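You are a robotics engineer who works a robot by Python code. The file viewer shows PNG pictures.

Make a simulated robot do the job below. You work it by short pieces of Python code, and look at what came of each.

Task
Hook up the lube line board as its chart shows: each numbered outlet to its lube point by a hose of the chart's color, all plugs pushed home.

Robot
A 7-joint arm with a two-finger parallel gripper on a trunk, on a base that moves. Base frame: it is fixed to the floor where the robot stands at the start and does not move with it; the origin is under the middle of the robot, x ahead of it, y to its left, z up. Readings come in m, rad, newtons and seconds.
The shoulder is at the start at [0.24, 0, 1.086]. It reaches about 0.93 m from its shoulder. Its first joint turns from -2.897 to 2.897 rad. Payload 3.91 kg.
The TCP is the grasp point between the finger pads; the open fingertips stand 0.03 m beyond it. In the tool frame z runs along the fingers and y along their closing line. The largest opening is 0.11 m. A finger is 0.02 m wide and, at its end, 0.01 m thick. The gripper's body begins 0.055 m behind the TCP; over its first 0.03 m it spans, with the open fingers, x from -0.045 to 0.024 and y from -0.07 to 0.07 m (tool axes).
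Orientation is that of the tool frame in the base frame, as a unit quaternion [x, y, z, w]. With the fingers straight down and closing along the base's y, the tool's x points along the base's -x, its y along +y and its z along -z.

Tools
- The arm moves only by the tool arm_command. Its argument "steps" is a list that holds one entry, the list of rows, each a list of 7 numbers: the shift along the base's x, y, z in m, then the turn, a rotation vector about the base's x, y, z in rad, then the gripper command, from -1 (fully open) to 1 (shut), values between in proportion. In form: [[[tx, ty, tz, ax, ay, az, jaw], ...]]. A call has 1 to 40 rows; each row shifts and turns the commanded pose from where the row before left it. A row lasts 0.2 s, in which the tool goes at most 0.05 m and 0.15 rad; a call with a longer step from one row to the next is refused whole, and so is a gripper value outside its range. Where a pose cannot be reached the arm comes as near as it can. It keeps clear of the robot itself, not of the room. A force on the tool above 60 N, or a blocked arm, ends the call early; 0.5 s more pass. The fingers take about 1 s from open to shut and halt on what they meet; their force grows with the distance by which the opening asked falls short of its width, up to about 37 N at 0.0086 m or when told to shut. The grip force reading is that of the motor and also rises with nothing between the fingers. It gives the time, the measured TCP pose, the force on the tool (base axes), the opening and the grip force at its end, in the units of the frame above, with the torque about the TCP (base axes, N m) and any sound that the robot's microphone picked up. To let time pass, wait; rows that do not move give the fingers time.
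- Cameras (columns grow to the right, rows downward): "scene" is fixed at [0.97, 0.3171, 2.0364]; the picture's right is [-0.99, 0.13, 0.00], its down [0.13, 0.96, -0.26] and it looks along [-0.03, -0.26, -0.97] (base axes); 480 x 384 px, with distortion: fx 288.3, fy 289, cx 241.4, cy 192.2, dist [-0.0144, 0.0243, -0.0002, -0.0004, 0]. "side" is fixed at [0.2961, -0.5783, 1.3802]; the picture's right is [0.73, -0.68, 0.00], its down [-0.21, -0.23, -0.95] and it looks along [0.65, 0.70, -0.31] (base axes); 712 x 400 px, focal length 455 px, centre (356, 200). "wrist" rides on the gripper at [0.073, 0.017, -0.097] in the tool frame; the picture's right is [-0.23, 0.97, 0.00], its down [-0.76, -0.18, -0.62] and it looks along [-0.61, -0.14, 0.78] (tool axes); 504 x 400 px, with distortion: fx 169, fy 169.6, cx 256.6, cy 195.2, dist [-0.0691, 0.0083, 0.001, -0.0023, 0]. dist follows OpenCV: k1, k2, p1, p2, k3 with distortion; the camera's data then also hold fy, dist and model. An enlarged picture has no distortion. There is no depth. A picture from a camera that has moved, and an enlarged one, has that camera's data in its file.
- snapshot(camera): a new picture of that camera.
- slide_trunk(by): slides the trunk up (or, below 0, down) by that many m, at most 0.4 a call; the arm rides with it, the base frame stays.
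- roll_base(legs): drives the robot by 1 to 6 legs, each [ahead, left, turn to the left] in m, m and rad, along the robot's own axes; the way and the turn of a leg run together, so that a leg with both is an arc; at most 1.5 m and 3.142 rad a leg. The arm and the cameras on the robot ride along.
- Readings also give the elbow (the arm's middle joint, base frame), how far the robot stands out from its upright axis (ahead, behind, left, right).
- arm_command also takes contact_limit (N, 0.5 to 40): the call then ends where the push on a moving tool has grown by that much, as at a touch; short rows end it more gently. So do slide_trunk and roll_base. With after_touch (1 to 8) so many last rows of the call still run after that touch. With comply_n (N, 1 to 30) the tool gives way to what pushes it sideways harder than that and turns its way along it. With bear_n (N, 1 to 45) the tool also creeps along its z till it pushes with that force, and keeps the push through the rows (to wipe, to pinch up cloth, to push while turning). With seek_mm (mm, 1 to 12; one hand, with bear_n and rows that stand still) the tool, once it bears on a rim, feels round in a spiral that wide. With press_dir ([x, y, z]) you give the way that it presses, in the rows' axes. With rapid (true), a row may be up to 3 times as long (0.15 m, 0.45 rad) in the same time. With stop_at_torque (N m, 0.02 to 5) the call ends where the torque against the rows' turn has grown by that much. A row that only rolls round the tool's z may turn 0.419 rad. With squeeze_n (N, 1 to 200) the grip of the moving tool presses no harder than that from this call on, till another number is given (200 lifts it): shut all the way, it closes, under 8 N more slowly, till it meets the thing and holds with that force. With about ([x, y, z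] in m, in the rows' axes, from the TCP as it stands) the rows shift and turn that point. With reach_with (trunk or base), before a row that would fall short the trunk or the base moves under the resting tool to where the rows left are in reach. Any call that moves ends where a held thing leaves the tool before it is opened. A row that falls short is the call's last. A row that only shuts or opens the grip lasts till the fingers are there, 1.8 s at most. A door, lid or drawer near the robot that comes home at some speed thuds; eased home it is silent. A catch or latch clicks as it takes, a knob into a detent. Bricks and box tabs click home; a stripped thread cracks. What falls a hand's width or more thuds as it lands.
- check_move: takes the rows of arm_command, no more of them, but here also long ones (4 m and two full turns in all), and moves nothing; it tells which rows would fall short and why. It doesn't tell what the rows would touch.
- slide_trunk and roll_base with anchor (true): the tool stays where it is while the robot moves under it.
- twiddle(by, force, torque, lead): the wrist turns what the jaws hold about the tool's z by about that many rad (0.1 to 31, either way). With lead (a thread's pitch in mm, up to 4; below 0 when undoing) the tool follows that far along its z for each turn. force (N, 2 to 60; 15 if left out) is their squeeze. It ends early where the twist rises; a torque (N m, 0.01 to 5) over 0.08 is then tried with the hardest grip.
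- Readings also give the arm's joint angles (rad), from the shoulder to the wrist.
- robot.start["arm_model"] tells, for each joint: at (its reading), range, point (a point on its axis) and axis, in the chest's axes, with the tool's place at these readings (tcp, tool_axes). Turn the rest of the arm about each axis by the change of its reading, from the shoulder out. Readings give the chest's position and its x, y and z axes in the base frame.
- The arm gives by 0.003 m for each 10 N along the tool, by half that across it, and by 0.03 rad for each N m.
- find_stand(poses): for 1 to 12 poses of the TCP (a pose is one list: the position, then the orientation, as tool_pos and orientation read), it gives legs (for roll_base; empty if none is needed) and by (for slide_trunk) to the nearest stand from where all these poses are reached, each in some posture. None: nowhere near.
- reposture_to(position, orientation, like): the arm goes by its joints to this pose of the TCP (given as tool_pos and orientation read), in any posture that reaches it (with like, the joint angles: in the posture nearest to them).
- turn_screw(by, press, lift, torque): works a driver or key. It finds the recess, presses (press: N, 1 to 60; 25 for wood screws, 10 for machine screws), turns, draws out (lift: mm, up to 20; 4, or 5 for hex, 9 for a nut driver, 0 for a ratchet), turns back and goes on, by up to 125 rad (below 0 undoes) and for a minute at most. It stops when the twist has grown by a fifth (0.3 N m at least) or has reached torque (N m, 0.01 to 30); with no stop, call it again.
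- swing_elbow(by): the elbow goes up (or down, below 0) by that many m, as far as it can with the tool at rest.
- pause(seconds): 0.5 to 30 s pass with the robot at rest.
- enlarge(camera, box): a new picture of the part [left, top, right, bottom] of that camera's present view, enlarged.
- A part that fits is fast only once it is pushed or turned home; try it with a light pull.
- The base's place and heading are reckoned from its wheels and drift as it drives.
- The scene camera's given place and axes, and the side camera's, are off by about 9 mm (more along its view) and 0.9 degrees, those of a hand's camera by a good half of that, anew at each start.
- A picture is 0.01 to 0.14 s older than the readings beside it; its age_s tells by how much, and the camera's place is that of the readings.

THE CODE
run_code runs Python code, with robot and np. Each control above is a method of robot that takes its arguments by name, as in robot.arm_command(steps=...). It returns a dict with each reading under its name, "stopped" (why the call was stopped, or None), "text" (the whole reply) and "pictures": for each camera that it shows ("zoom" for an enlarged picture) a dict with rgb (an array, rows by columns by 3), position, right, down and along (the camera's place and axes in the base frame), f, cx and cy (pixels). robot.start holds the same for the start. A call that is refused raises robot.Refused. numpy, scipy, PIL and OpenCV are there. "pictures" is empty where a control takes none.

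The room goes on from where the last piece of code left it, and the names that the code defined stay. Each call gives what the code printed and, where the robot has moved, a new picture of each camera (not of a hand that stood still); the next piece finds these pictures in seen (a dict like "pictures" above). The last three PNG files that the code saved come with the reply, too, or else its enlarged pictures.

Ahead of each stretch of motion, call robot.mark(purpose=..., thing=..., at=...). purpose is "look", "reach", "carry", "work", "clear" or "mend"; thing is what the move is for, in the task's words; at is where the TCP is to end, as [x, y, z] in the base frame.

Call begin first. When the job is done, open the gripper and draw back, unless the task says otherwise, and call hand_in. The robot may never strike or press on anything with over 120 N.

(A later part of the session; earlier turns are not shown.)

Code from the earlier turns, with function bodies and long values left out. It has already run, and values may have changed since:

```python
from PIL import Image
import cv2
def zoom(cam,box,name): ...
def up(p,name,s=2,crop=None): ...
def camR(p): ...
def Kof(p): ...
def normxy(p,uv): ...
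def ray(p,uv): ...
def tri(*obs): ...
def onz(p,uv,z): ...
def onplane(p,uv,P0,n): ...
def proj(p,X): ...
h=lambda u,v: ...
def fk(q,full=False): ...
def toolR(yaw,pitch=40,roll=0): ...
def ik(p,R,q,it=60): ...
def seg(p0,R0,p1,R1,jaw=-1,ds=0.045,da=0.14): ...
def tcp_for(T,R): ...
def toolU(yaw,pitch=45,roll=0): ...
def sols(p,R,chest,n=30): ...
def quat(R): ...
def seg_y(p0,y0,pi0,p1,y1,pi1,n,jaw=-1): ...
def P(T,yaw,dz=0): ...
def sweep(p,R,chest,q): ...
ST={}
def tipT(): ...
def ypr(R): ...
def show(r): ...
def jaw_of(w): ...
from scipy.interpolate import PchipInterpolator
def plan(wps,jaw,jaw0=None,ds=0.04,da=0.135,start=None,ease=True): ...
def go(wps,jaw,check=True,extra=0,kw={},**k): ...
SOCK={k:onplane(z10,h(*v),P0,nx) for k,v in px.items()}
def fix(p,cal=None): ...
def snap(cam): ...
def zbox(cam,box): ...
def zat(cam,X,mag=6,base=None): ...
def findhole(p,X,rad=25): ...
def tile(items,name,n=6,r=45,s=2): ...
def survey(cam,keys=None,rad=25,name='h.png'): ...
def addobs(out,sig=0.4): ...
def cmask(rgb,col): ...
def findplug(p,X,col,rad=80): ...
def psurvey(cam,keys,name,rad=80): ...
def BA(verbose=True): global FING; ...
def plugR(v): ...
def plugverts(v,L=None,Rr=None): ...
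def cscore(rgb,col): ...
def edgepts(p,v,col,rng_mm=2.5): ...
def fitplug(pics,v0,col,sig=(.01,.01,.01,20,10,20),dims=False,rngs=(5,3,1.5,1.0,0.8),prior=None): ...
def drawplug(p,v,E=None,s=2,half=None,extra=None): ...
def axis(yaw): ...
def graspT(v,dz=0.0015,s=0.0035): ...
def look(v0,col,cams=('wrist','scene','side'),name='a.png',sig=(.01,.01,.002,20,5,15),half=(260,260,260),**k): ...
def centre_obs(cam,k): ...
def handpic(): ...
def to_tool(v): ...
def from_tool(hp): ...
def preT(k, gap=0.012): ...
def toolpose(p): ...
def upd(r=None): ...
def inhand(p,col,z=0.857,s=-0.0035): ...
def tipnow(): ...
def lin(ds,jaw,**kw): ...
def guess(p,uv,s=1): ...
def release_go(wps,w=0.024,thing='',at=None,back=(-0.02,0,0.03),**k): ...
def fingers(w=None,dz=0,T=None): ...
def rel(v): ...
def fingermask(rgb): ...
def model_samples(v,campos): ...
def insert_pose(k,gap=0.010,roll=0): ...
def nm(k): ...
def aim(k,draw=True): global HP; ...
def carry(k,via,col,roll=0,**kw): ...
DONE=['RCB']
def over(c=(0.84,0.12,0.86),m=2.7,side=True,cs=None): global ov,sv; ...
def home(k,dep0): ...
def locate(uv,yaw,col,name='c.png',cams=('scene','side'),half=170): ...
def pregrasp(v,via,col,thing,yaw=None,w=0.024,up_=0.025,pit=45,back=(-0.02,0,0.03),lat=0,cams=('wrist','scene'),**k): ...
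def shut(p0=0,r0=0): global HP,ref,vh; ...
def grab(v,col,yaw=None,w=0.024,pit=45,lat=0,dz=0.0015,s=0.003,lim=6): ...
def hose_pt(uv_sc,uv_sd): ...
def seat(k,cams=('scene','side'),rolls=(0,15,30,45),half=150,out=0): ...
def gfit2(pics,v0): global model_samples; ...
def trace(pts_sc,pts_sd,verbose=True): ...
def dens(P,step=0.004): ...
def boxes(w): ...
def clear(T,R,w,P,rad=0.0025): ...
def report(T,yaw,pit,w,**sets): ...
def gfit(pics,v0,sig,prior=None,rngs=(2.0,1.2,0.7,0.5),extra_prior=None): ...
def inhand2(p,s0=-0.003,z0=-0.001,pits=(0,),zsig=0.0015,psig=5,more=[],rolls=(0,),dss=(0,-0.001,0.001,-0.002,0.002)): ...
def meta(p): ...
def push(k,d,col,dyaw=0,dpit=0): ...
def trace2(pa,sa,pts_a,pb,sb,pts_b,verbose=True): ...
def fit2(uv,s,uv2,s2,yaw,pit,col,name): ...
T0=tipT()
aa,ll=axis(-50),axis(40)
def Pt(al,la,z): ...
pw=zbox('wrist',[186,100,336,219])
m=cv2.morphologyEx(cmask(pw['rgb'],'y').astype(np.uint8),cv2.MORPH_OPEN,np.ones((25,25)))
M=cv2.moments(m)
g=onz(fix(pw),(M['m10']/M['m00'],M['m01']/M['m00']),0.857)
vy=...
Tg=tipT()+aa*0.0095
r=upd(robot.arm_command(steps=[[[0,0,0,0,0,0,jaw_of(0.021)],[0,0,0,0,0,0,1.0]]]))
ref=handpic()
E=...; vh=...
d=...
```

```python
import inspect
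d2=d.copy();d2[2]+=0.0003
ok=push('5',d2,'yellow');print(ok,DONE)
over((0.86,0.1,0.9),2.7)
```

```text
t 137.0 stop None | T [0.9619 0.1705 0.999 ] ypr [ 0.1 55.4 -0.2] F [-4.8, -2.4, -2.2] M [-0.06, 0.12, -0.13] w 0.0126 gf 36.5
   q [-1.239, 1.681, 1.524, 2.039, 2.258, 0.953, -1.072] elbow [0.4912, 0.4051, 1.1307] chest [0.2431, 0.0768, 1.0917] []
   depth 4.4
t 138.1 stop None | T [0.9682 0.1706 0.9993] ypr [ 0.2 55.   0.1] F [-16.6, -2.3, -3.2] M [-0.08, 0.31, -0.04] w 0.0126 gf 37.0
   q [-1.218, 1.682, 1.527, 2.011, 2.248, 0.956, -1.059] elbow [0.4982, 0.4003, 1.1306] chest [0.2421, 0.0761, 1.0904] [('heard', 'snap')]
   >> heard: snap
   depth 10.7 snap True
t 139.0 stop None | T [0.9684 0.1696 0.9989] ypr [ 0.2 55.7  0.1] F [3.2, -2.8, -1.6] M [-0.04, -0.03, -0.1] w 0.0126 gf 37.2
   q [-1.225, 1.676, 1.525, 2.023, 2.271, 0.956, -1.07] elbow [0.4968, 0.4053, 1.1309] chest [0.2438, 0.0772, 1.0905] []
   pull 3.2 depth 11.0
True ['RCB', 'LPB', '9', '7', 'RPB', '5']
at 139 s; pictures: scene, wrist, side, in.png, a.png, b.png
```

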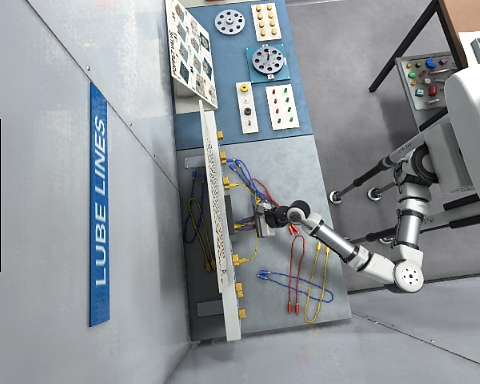

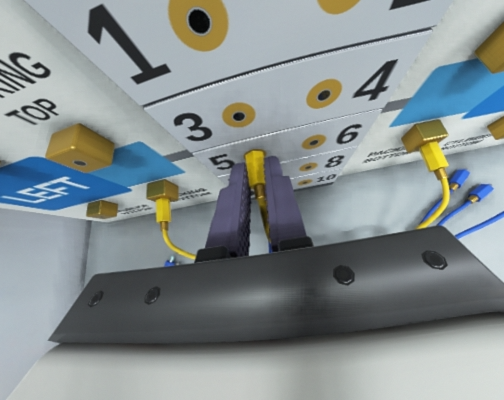

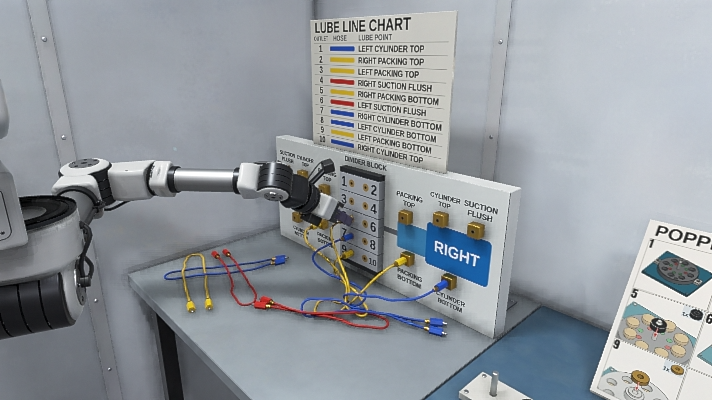

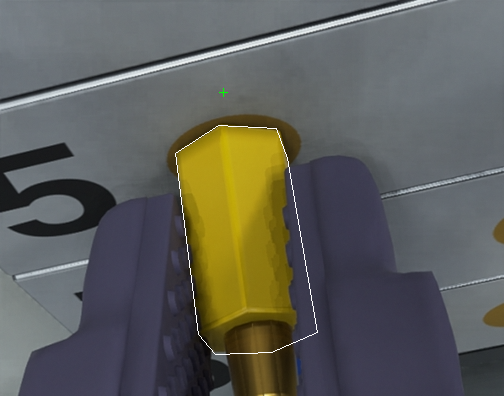

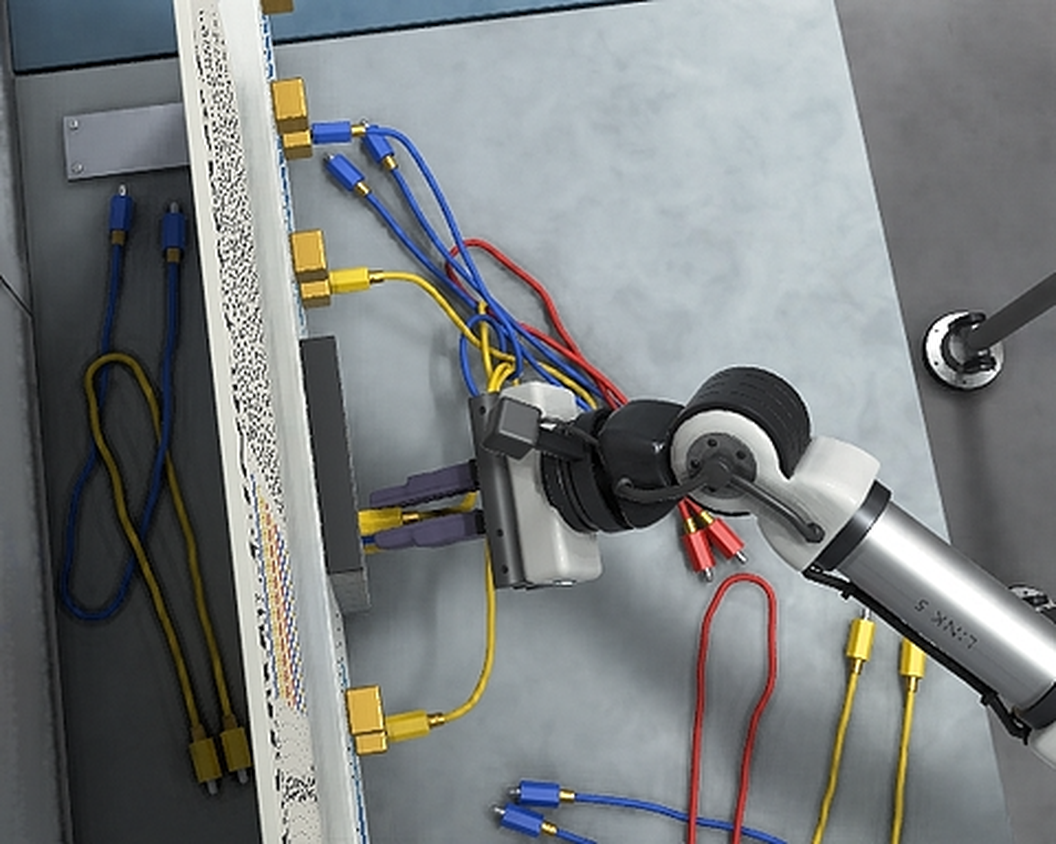

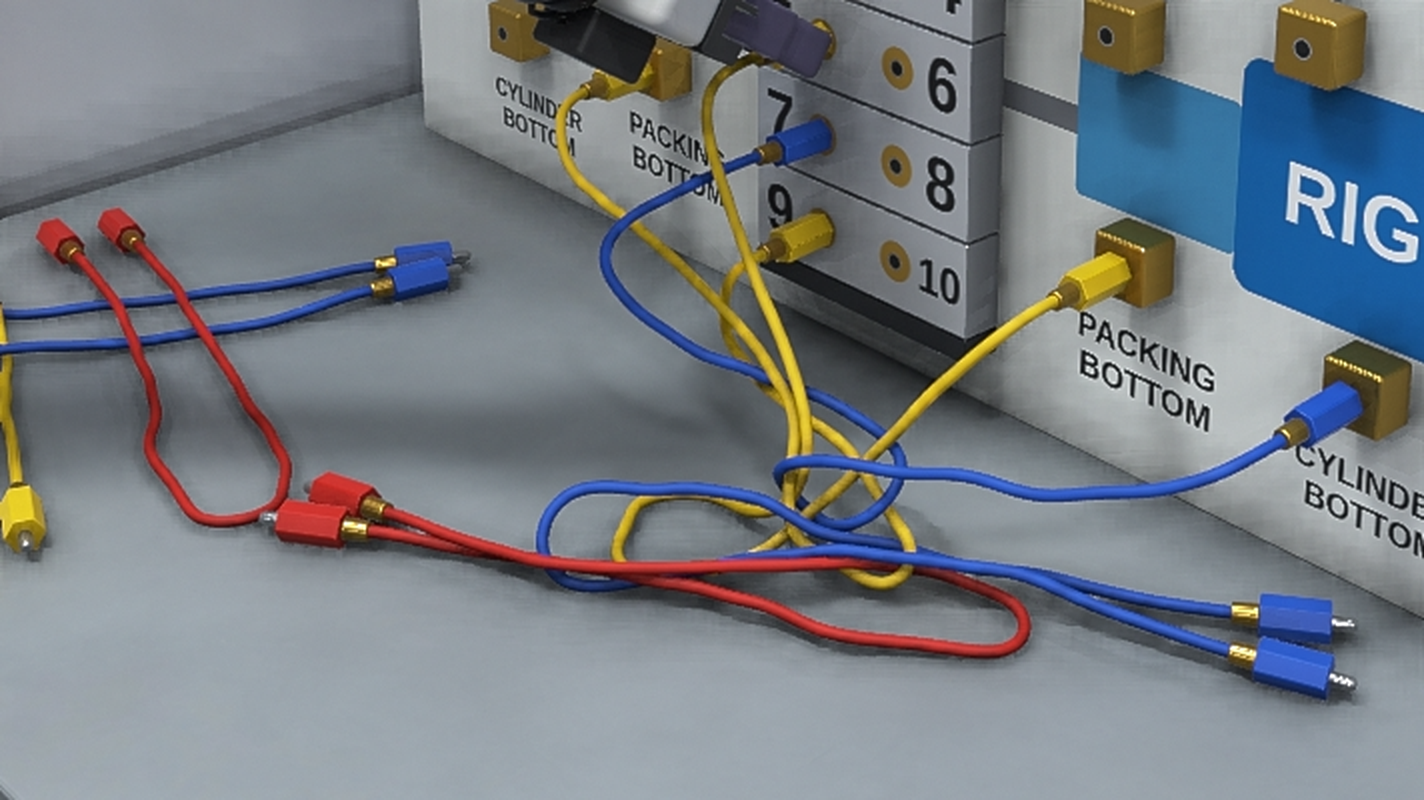

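```python
p=zat('side',np.array([0.86,0.03,0.875]),6);up(p,'a.png',2.4)
p2=zat('scene',np.array([0.89,-0.03,0.87]),6);up(p2,'b.png',2.4)
```

```text
at 139 s; pictures: a.png, b.png
```

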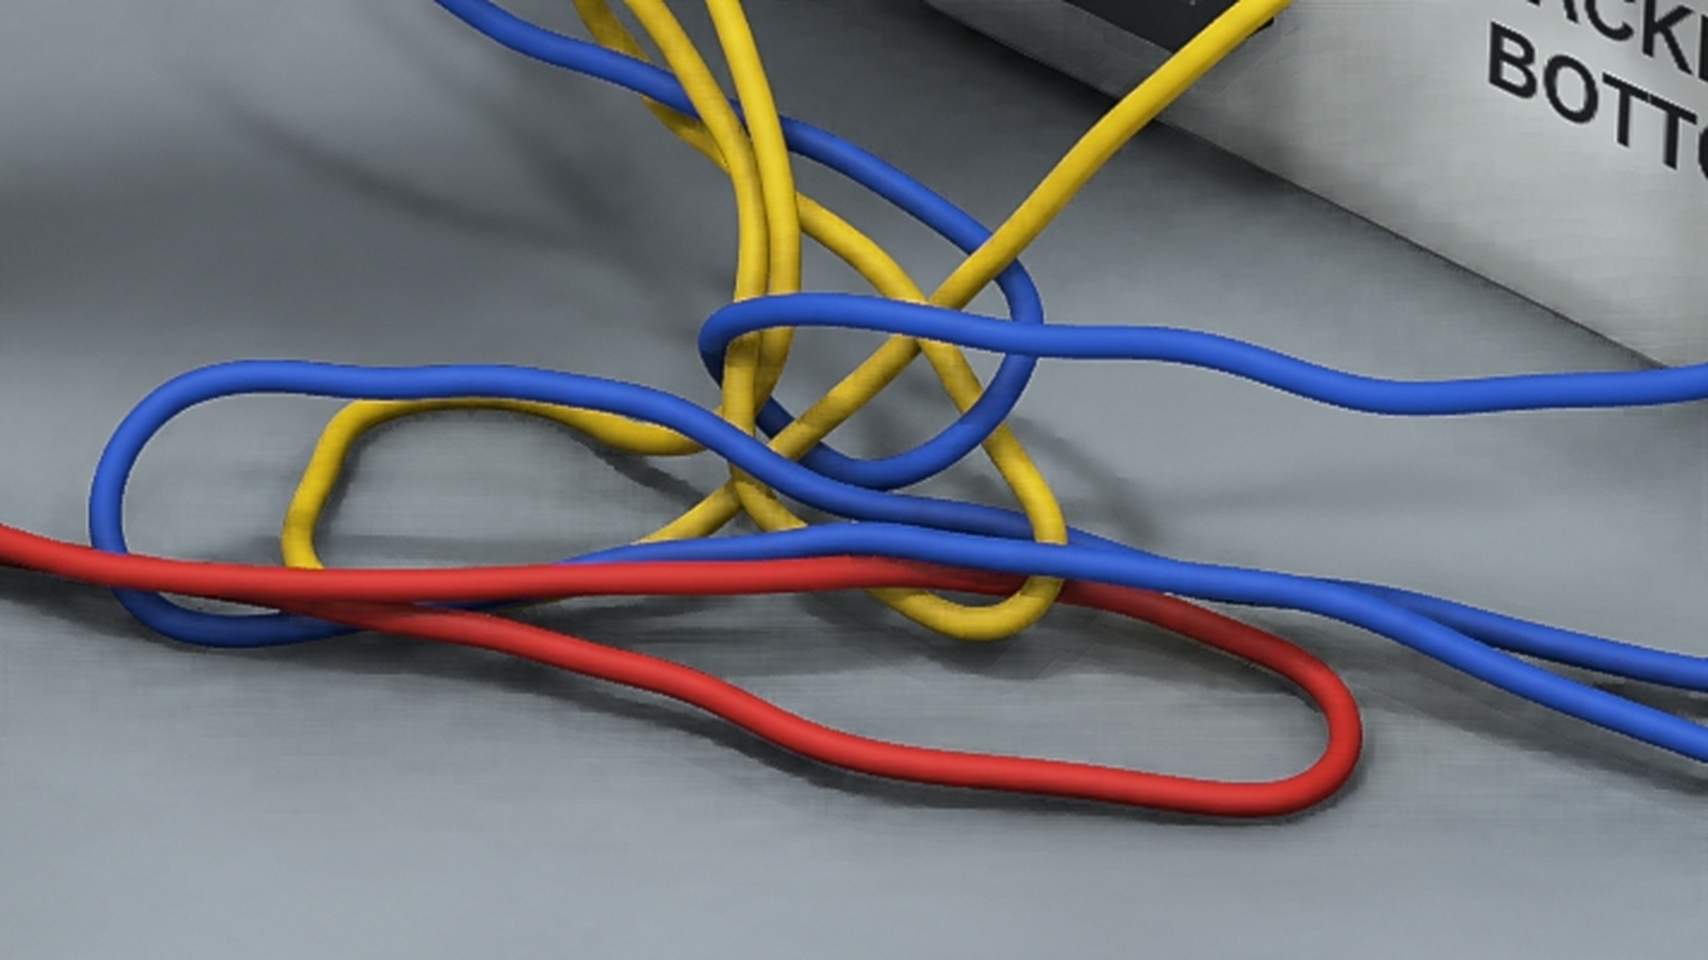

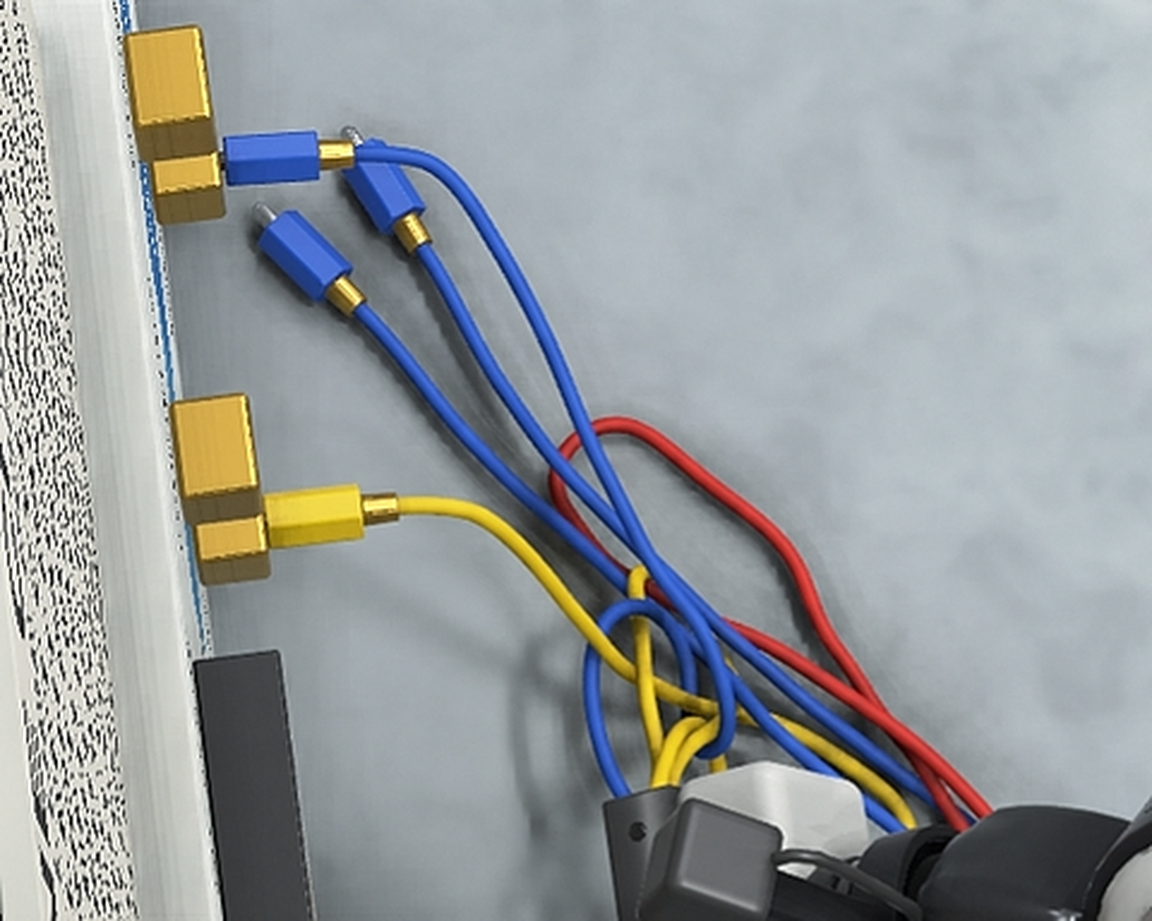

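```python
print({k:v.round(4) for k,v in SOCK.items()})
print('RCB hose')
H7r=trace([(370,127),(385,130),(400,137),(415,158),(430,185),(450,228),(470,265),(490,298),(510,330),(520,360)],[(1290,436),(1250,458),(1210,478),(1150,490),(1100,493),(1040,495),(1000,482),(950,472),(890,468),(830,462),(790,463),(778,472)])
print('RPB hose')
H5r=trace([(385,276),(405,278),(425,289),(445,312),(465,330),(490,345)],[(1058,298),(1020,320),(980,352),(930,395),(890,435),(850,468),(800,515)])
A1=locate((345,172),-57,'b',name='a.png');A2=locate((379,146),-68,'b',name='b.png')
vv,im=seat('RCB');Image.fromarray(im).save('c.png')
```

```text
{'1': array([0.9799, 0.1695, 1.0882]), '2': array([0.9804, 0.1235, 1.0883]), '3': array([0.9799, 0.1694, 1.0443]), '4': array([0.9804, 0.1234, 1.0443]), '5': array([0.9799, 0.1692, 1.0003]), '6': array([0.9803, 0.1232, 1.0004]), '7': array([0.98  , 0.1692, 0.9564]), '8': array([0.9805, 0.1233, 0.9563]), '9': array([0.98  , 0.1691, 0.9124]), '10': array([0.9804, 0.1232, 0.9124]), 'LS': array([0.9771, 0.4513, 1.065 ]), 'LCT': array([0.9779, 0.3713, 1.065 ]), 'LPT': array([0.9788, 0.2813, 1.0452]), 'LCB': array([0.9775, 0.4008, 0.9392]), 'LPB': array([0.9787, 0.291 , 0.9513]), 'RPT': array([0.9815, 0.0114, 1.0454]), 'RCT': array([ 0.9824, -0.0784,  1.0655]), 'RPB': array([0.9816, 0.0013, 0.9515]), 'RS': array([ 0.9832, -0.1585,  1.0655]), 'RCB': array([ 0.9826, -0.1088,  0.9397])}
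RCB hose
(370, 127) [ 0.942 -0.109  0.938] [0.0002, 0.0002]
(385, 130) [ 0.932 -0.107  0.936] [0.0003, 0.0003]
(400, 137) [ 0.922 -0.102  0.932] [0.0002, 0.0002]
(415, 158) [ 0.913 -0.088  0.923] [0.0002, 0.0002]
(430, 185) [ 0.905 -0.07   0.916] [0.0002, 0.0002]
(450, 228) [ 0.895 -0.041  0.906] [0.0002, 0.0002]
(470, 265) [ 0.884 -0.012  0.906] [0.0003, 0.0003]
(490, 298) [0.874 0.011 0.903] [0.0003, 0.0003]
(510, 330) [0.863 0.035 0.9  ] [0.0, 0.0]
(520, 360) [0.858 0.055 0.891] [0.0, 0.0]
RPB hose
(385, 276) [0.944 0.001 0.95 ] [0.0001, 0.0001]
(405, 278) [0.931 0.003 0.947] [0.0, 0.0]
(425, 289) [0.919 0.01  0.937] [0.0001, 0.0001]
(445, 312) [0.906 0.022 0.92 ] [0.0001, 0.0001]
(465, 330) [0.893 0.032 0.903] [0.0, 0.0]
(490, 345) [0.877 0.041 0.887] [0.0, 0.0]
plug [  0.9615  -0.1074   0.8577 -53.0289  -0.1115 -16.6127] sd [0.0001 0.0001 0.0001 0.6464 0.5828 1.5572] rms 0.46 [63, 51]
plug [  0.936   -0.1261   0.858  -64.9762  -2.395    4.3328] sd [0.0001 0.0001 0.0001 0.8156 0.6576 1.7827] rms 0.88 [52, 56]
RCB front-hole mm [-1.   0.3 -0.4] ypr [-2.   4.2 11.9] med 0.31 161
at 139 s; pictures: a.png, b.png, c.png
```

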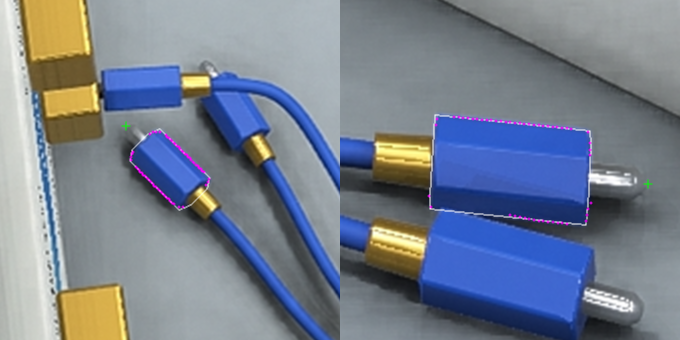

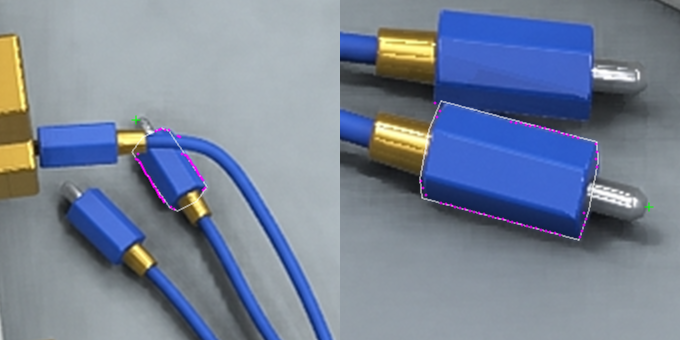

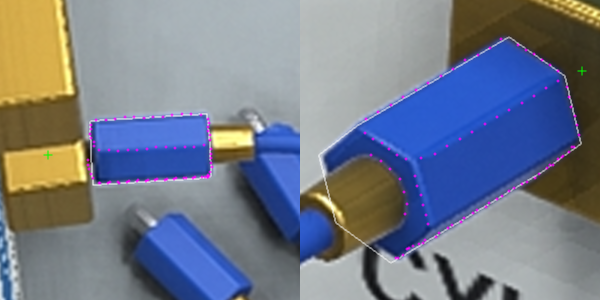

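```python
RC=dens(np.vstack([[0.982,-0.1088,0.9397],H7r]));RP=dens(np.vstack([[0.981,0.001,0.9515],H5r]))
def mincl(T,yaw,pit,w,P,roll=0):
    c=clear(np.array(T),toolU(yaw,pit,roll),w,P);k=min(c,key=c.get);return '%5.0f%-4s'%(1000*c[k],k[:4])
for nm_,v in(('A2',A2),('A1',A1)):
  print(nm_)
  for pit in(25,30,35,40,45,55,65):
    s=''
    for yaw in(-65,-50,-40,-30,-20,-10,0,10):
        T=np.r_[v[:2],0.8585]+axis(yaw)*0.003
        s+=mincl(T,yaw,pit,0.03,RC)+' '
    print(pit,s)
# lowest point of the hand for each pitch
for pit in(20,25,30,35):
    R=toolU(0,pit);lo=9
    for n,b in boxes(0.03).items():
        import itertools
        C=np.array(list(itertools.product(*b)));z=(C@R.T)[:,2]+0.8585-0.03*R[2,2]
        print(pit,n,round(z.min(),4),end=';')
    print()
```

```text
A2
25     1bulg     1bulg    -1finL    -7finL    -8finL    -6finL    -2finL     3finL 
30    -4bulg    -3bulg    -3finL    -9finL    -6finL    -2finL     3finL     8finL 
35    -8bulg    -6bulg    -5finL    -9finL    -4finL     1finL     7finL    13finL 
40   -13bulg    -6hous    -6finL    -6finL    -2finL     5finL    12finL    18finL 
45   -14bulg    -9hous    -8hous    -6hous     2hous    10finL    16finL    22finL 
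55   -18hous   -17hous   -16hous    -7hous     2hous    13hous    22hous    31finL 
65   -26hous   -26hous   -17hous    -6hous     4hous    17hous    29hous    39finL 
A1
25     0finR    -6finR    -6finR    -2finR    -1hous    -2hous    -2hous    -4finL 
30     2hous    -6finR    -6finR    -4bulg    -2bulg    -2hous    -3finL    -6finL 
35    -1hous    -8bulg    -8bulg    -8bulg    -5bulg    -2hous    -5finL    -6finL 
40    -5hous   -11bulg   -12bulg   -10bulg    -7hous    -5hous    -5finL    -5finL 
45    -8hous   -13bulg   -15bulg   -10hous    -9hous    -7hous    -5finL    -1finL 
55   -16hous   -18hous   -17hous   -18hous   -16hous    -9hous    -1hous     6hous 
65   -24hous   -26hous   -26hous   -25hous   -17hous    -8hous     1hous    11hous 
20 housing 0.9302;20 bulge 0.923;20 wrist 0.9757;20 cam 0.9864;20 tipR 0.8551;20 finR 0.8782;20 tipL 0.8551;20 finL 0.8782;
25 housing 0.9254;25 bulge 0.9165;25 wrist 0.9676;25 cam 0.9872;25 tipR 0.8543;25 finR 0.8765;25 tipL 0.8543;25 finL 0.8765;
30 housing 0.9201;30 bulge 0.9096;30 wrist 0.9587;30 cam 0.9871;30 tipR 0.8535;30 finR 0.8747;30 tipL 0.8535;30 finL 0.8747;
35 housing 0.9144;35 bulge 0.9023;35 wrist 0.9491;35 cam 0.986;35 tipR 0.8528;35 finR 0.8727;35 tipL 0.8528;35 finL 0.8727;
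at 139 s; pictures: none, as the robot has not moved
```

```python
def plugpts(v,hose=0.04):
    R=plugR(v);a=R[:,0];P=[]
    for s in np.linspace(-0.013,0.013,9):
        for t in range(6):
            P.append(v[:3]+a*s+0.008*(np.cos(t*np.pi/3)*R[:,1]+np.sin(t*np.pi/3)*R[:,2]))
    for lo,hi,r in((-0.023,-0.013,0.0042),(0.013,0.023,0.0025),(-0.023-hose,-0.023,0.0027)):
        for s in np.arange(lo,hi+1e-6,0.002):
            for t in range(8): P.append(v[:3]+a*s+r*(np.cos(t*np.pi/4)*R[:,1]+np.sin(t*np.pi/4)*R[:,2]))
    return np.array(P)
def cl(T,yaw,pit,w,P,roll=0,rad=0.0025):
    c=clear(np.array(T),toolU(yaw,pit,roll),w,P,rad);k=min(c,key=c.get);return c[k],k
PA1,PA2=plugpts(A1),plugpts(A2)
for pit in(45,50,55):
  for yaw in(-24,-20,-16):
    for w in(0.034,0.038):
      best=None
      for s in(0.003,0.005,0.007):
        for lat in(-0.003,0,0.003):
            T=np.r_[A2[:2],0.8585]+axis(yaw)*s+axis(yaw+90)*lat
            a,b,c=cl(T,yaw,pit,w,RC),cl(T,yaw,pit,w,PA2,rad=0),cl(T,yaw,pit,w,PA1,rad=0)
            sc=min(a[0],b[0],c[0])
            if best is None or sc>best[0]: best=(sc,s,lat,[(round(1000*x[0],1),x[1]) for x in(a,b,c)])
      print(pit,yaw,w,best[1:])
```

```text
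45 -24 0.034 (0.003, -0.003, [(np.float64(-0.8), 'housing'), (np.float64(-0.6), 'tipL'), (np.float64(1.2), 'tipL')])
45 -24 0.038 (0.003, -0.003, [(np.float64(-0.8), 'finL'), (np.float64(0.3), 'tipL'), (np.float64(-0.6), 'tipL')])
45 -20 0.034 (0.003, 0, [(np.float64(1.1), 'finL'), (np.float64(-0.4), 'tipL'), (np.float64(-0.1), 'tipL')])
45 -20 0.038 (0.003, -0.003, [(np.float64(1.6), 'finL'), (np.float64(-0.7), 'tipL'), (np.float64(0.4), 'tipL')])
45 -16 0.034 (0.003, 0.003, [(np.float64(2.2), 'finL'), (np.float64(-0.0), 'tipL'), (np.float64(-0.2), 'tipL')])
45 -16 0.038 (0.003, 0, [(np.float64(2.9), 'finL'), (np.float64(-0.0), 'tipL'), (np.float64(-0.2), 'tipL')])
50 -24 0.034 (0.003, -0.003, [(np.float64(-1.2), 'housing'), (np.float64(-1.7), 'tipL'), (np.float64(1.4), 'tipL')])
50 -24 0.038 (0.003, -0.003, [(np.float64(-1.2), 'housing'), (np.float64(-1.0), 'tipL'), (np.float64(-0.6), 'tipL')])
50 -20 0.034 (0.005, 0, [(np.float64(0.6), 'housing'), (np.float64(-0.5), 'tipL'), (np.float64(-0.9), 'tipL')])
50 -20 0.038 (0.005, -0.003, [(np.float64(1.5), 'housing'), (np.float64(-0.7), 'tipL'), (np.float64(-0.9), 'tipL')])
50 -16 0.034 (0.003, 0.003, [(np.float64(5.0), 'housing'), (np.float64(-0.1), 'tipL'), (np.float64(0.0), 'tipL')])
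50 -16 0.038 (0.003, 0.003, [(np.float64(5.0), 'housing'), (np.float64(0.7), 'tipL'), (np.float64(-0.7), 'tipL')])
55 -24 0.034 (0.003, 0, [(np.float64(-1.7), 'housing'), (np.float64(-0.6), 'tipL'), (np.float64(-0.5), 'tipL')])
55 -24 0.038 (0.003, -0.003, [(np.float64(-1.1), 'housing'), (np.float64(-1.0), 'tipL'), (np.float64(-0.5), 'tipL')])
55 -20 0.034 (0.005, 0, [(np.float64(0.8), 'housing'), (np.float64(-1.1), 'tipL'), (np.float64(-0.7), 'tipL')])
55 -20 0.038 (0.007, -0.003, [(np.float64(0.5), 'housing'), (np.float64(-0.8), 'tipL'), (np.float64(-0.9), 'tipL')])
55 -16 0.034 (0.003, 0.003, [(np.float64(5.5), 'housing'), (np.float64(-1.1), 'tipL'), (np.float64(0.2), 'tipL')])
55 -16 0.038 (0.003, 0.003, [(np.float64(5.5), 'housing'), (np.float64(-0.5), 'tipL'), (np.float64(-0.1), 'tipL')])
at 139 s; pictures: none, as the robot has not moved
```

```python
yawA,pitA,wA=-18,45,0.035
TA=np.r_[A2[:2],0.8585]+axis(yawA)*0.003+axis(yawA+90)*-0.001
zA=toolU(yawA,pitA)[:,2]
wps=[([0.90,0.12,1.055],-2,52),([0.865,-0.03,1.01],-8,48),(TA-zA*0.105+[0,-0.012,0.0],-14,45),(TA-zA*0.06+[0,-0.006,0],-16,45),(TA-zA*0.028,yawA,pitA)]
def pathcl(wps,w,sets,first=None):
    a0=ypr(ST['R']);K=[np.r_[tipT(),a0]]+([np.r_[tipT()+first,a0]] if first is not None else [])+[np.r_[x[0],x[1],x[2],x[3] if len(x)>3 else 0] for x in wps];K=np.array(K)
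    d=np.maximum(np.linalg.norm(np.diff(K[:,:3],axis=0),axis=1)/0.04,np.radians(np.linalg.norm(np.diff(K[:,3:],axis=0),axis=1))/0.135)+1e-6
    s=np.r_[0,np.cumsum(d)];f=PchipInterpolator(s,K)
    for n,P in sets.items():
        res=[(cl(k[:3],k[3],k[4],w,P,k[5]),k) for k in f(np.linspace(0,s[-1],80))];(c,part),k=min(res,key=lambda o:o[0][0])
        print(n,round(1000*c,1),part,k.round(3))
pathcl(wps,wA,dict(RC=RC,RP=RP),first=np.array([-0.02,0,0.03]))
r=release_go(wps,0.028,'blue hose plug for outlet 10',at=tcp_for(TA,toolU(yawA,pitA)))
A2,_=look(A2,'b',cams=('wrist','side'),name='c.png',sig=(.004,.004,.0007,8,3,12),rngs=(2,1.5,1,.8))
over((0.88,0.0,0.88),3.2)
```

```text
RC 2.8 finL [  0.92   -0.122   0.878 -18.     45.      0.   ]
RP 69.2 housing [  0.92   -0.122   0.878 -18.     45.      0.   ]
opened 0.0278
t 142.6 stop None | T [ 0.9202 -0.122   0.875 ] ypr [-17.7  44.7   0.2] F [0.3, 0.4, 0.0] M [0.02, -0.01, 0.02] w 0.0278 gf 0.0
   q [-0.641, 1.672, 1.759, 2.011, 2.335, 1.058, -1.335] elbow [0.6517, 0.2684, 1.1174] chest [0.2429, 0.0765, 1.0891] []
plug [  0.9372  -0.126    0.8576 -65.4003  -4.3249  -0.1269] sd [0.0001 0.     0.0001 0.3614 0.8749 0.3894] rms 1.01 [63, 33]
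at 143 s; pictures: scene, wrist, side, c.png, a.png, b.png
```

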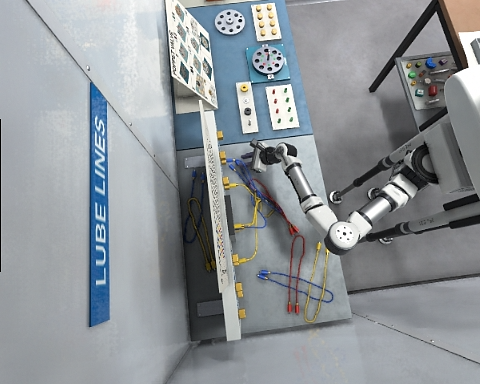

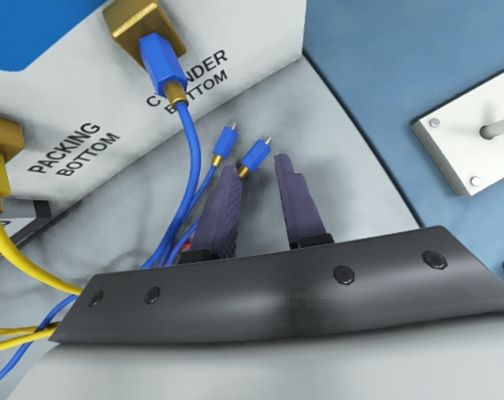

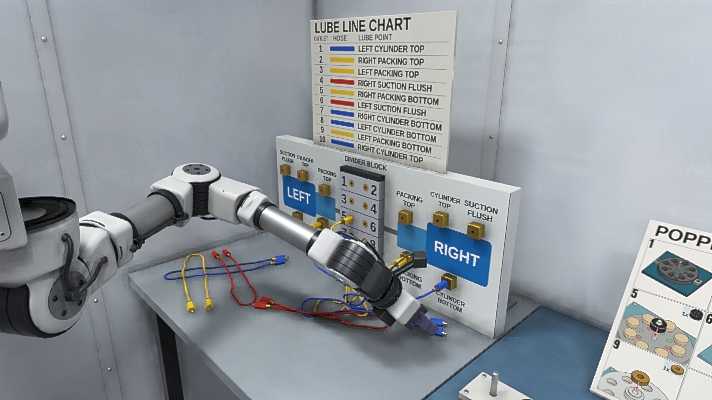

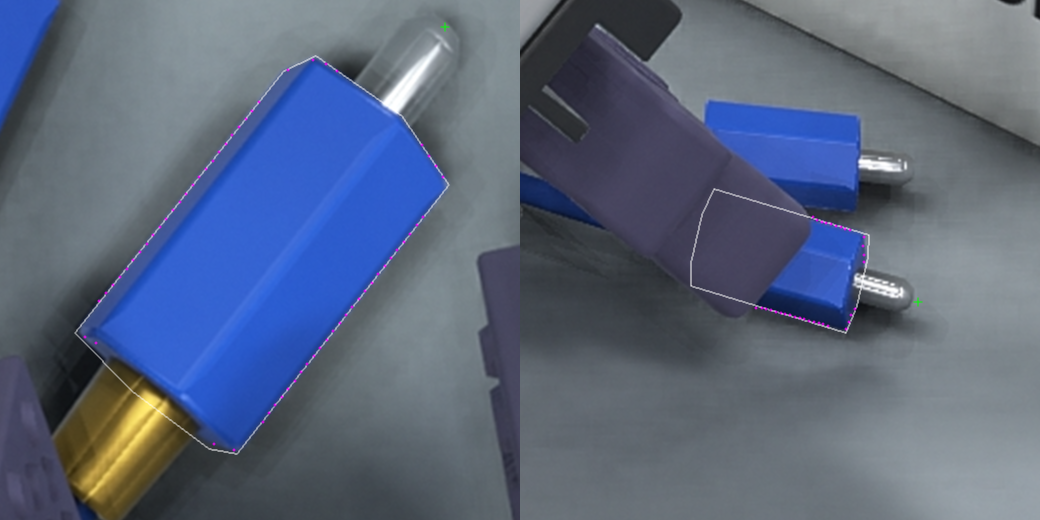

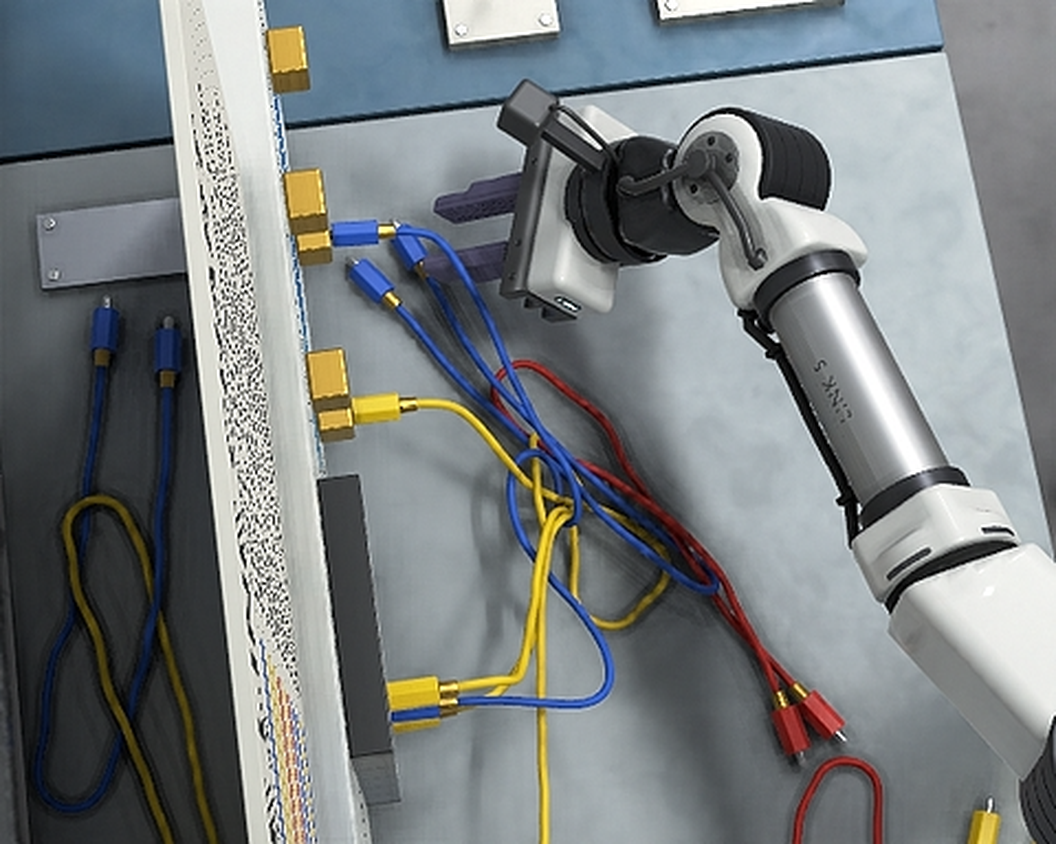

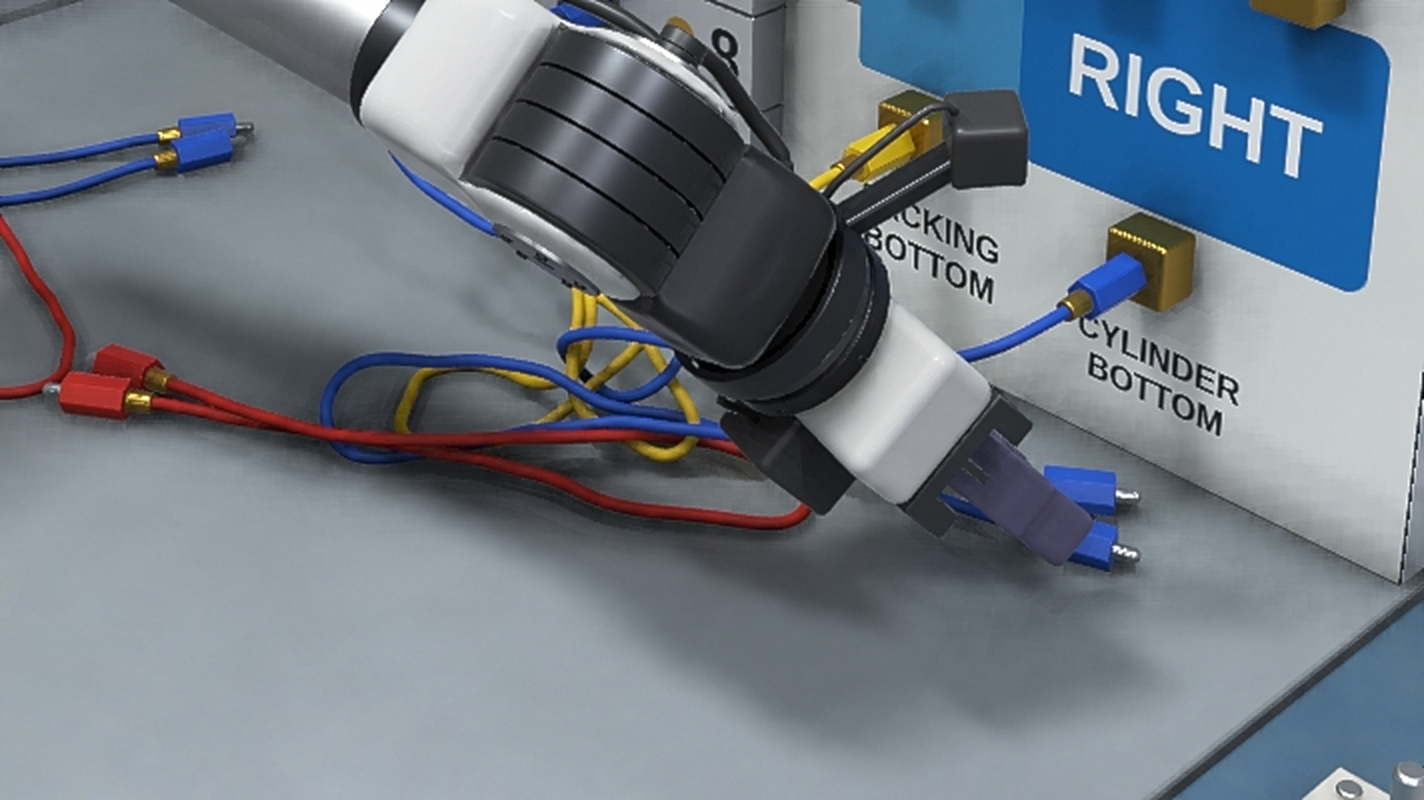

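```python
TA=np.r_[A2[:2],0.8585]+axis(yawA)*0.003+axis(yawA+90)*-0.001
robot.mark(purpose='reach',thing='blue hose plug for outlet 10',at=list(tcp_for(TA,toolU(yawA,pitA))))
T0=tipT()
r=go([(T0*0.5+TA*0.5+[0,0,0.002],yawA,pitA),(TA,yawA,pitA)],jaw_of(0.035),ds=0.01,kw=dict(contact_limit=5))
print(tipT()-TA)
up(zbox('wrist',[196,110,316,206]),'a.png',2)
if r and not r['stopped'] and np.linalg.norm(tipT()-TA)<0.0035:
    r=upd(robot.arm_command(steps=[[[0,0,0,0,0,0,1.0]]]));show(r)
    up(zbox('wrist',[196,110,316,206]),'b.png',2)
```

```text
t 144.2 stop None | T [ 0.9386 -0.1274  0.8608] ypr [-18.2  45.3  -0.2] F [0.0, 0.1, 0.5] M [-0.01, -0.01, 0.05] w 0.0348 gf 0.1
   q [-0.614, 1.635, 1.778, 1.937, 2.363, 1.012, -1.309] elbow [0.6567, 0.2579, 1.1046] chest [0.2429, 0.0765, 1.0891] []
[-0.0011  0.0005  0.0023]
t 144.9 stop None | T [ 0.9372 -0.1275  0.8633] ypr [-18.1  45.5  -0.1] F [-0.6, -0.9, 4.3] M [-0.04, -0.05, -0.01] w 0.0126 gf 36.9
   q [-0.616, 1.637, 1.777, 1.939, 2.365, 1.012, -1.309] elbow [0.6579, 0.2586, 1.107] chest [0.2426, 0.0766, 1.0892] []
at 145 s; pictures: scene, wrist, side, a.png, b.png
```

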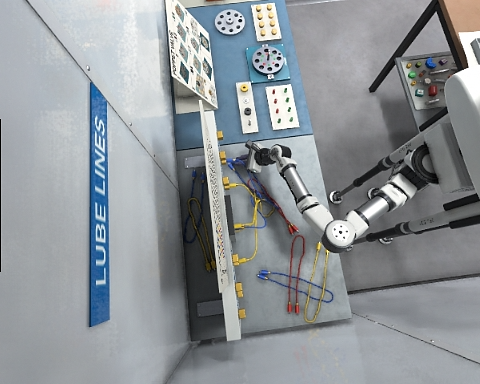

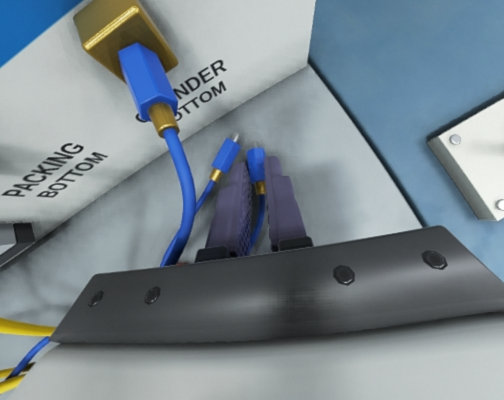

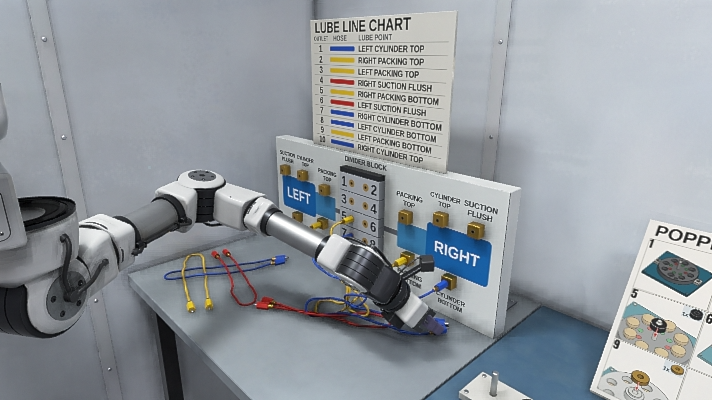

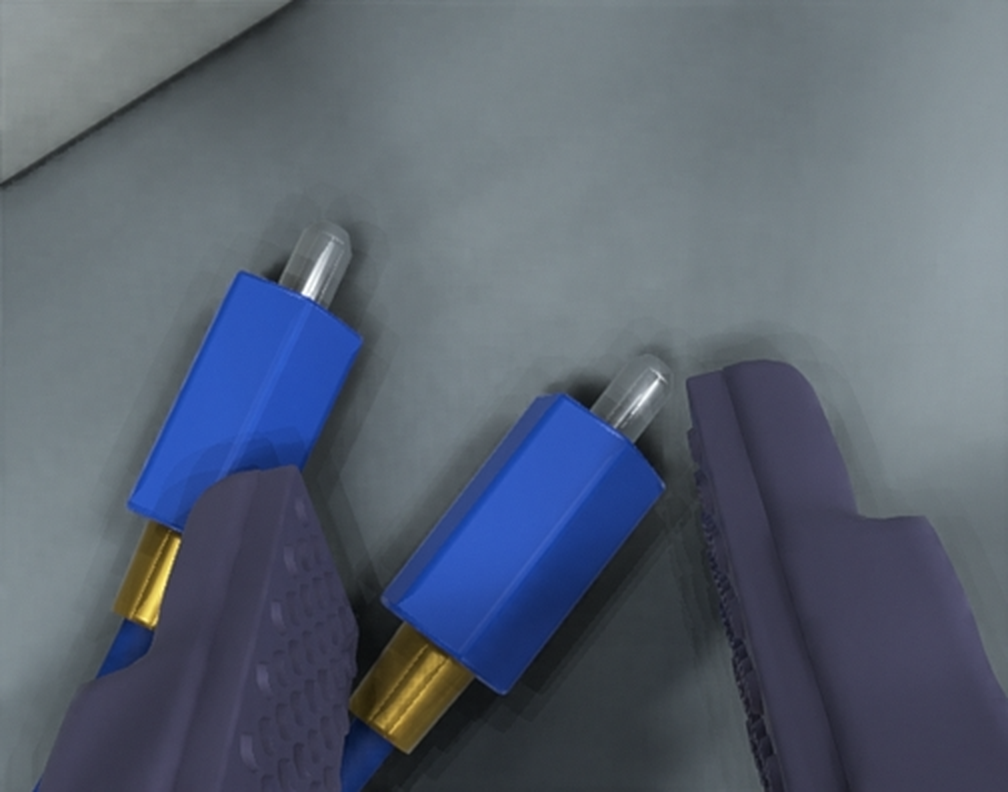

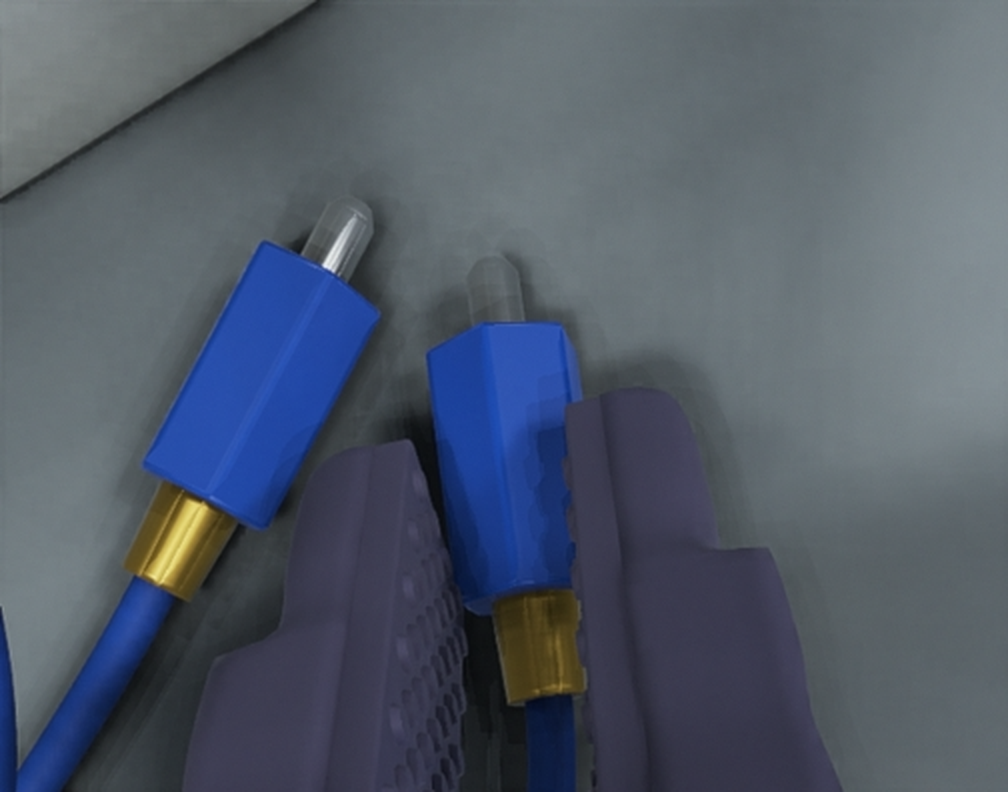

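```python
ref=handpic();ps=zat('side',tipT())
HP,vh,E=inhand2(ref,s0=0.001,z0=-0.004,pits=(0,-8,8),rolls=(30,20,-20),more=[ps],zsig=0.002,psig=8)
Image.fromarray(np.hstack([drawplug(ref,vh,E[0])[:520,200:800],drawplug(ps,vh,E[1],3,260)])).save('c.png');print(vh)
```

```text
in hand c [ 0.8 -0.7 -3. ] tip [23.5 -0.8 -6.8] ypr [-0.1 -9.5 22.2] med 0.35 81
in hand c [ 1.3 -0.7 -3.1] tip [23.9 -0.8 -7.4] ypr [ -0.1 -10.7  22.3] med 0.53 81
[  0.9378  -0.1285   0.8603 -18.2566  -9.548   22.2292]
at 145 s; pictures: c.png
```

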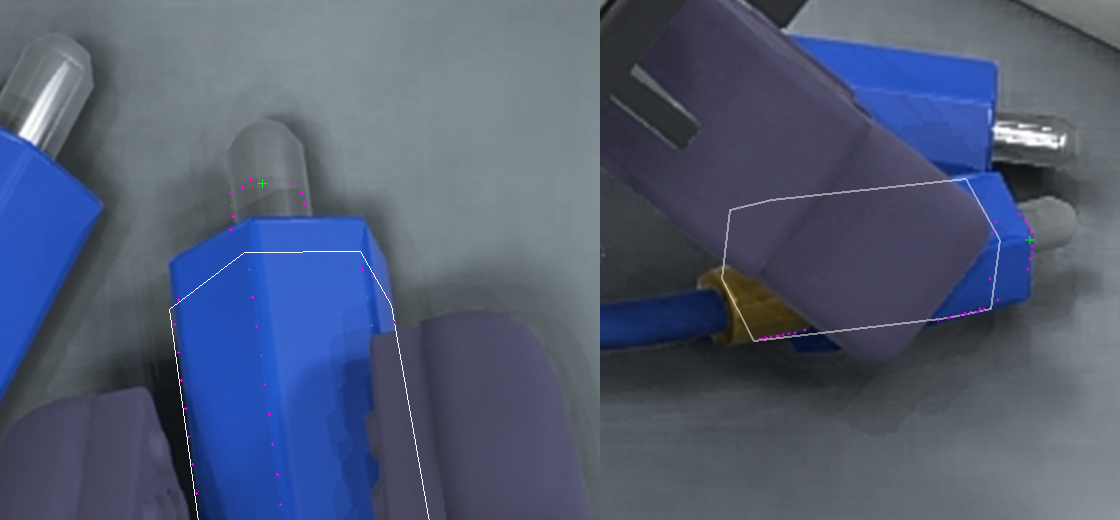

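```python
HP,vh,E=inhand2(ref,s0=0.005,z0=-0.005,pits=(0,-4),rolls=(30,22),more=[ps],zsig=0.0015,psig=6)
Image.fromarray(np.hstack([drawplug(ref,vh,E[0])[:,200:800],cv2.copyMakeBorder(drawplug(ps,vh,E[1],3,260),0,drawplug(ref,vh,E[0]).shape[0]-520,0,0,0)])).save('c.png');print(vh)
```

```text
in hand c [ 3.7 -0.8 -4.1] tip [26.7 -1.4 -4.8] ypr [-1.4 -1.6 26.6] med 0.48 101
in hand c [ 3.9 -0.8 -4.5] tip [26.9 -1.3 -5. ] ypr [-1.4 -1.4 21.8] med 0.52 93
[  0.9405  -0.1295   0.8592 -19.5038  -1.6077  26.6051]
at 145 s; pictures: c.png
```

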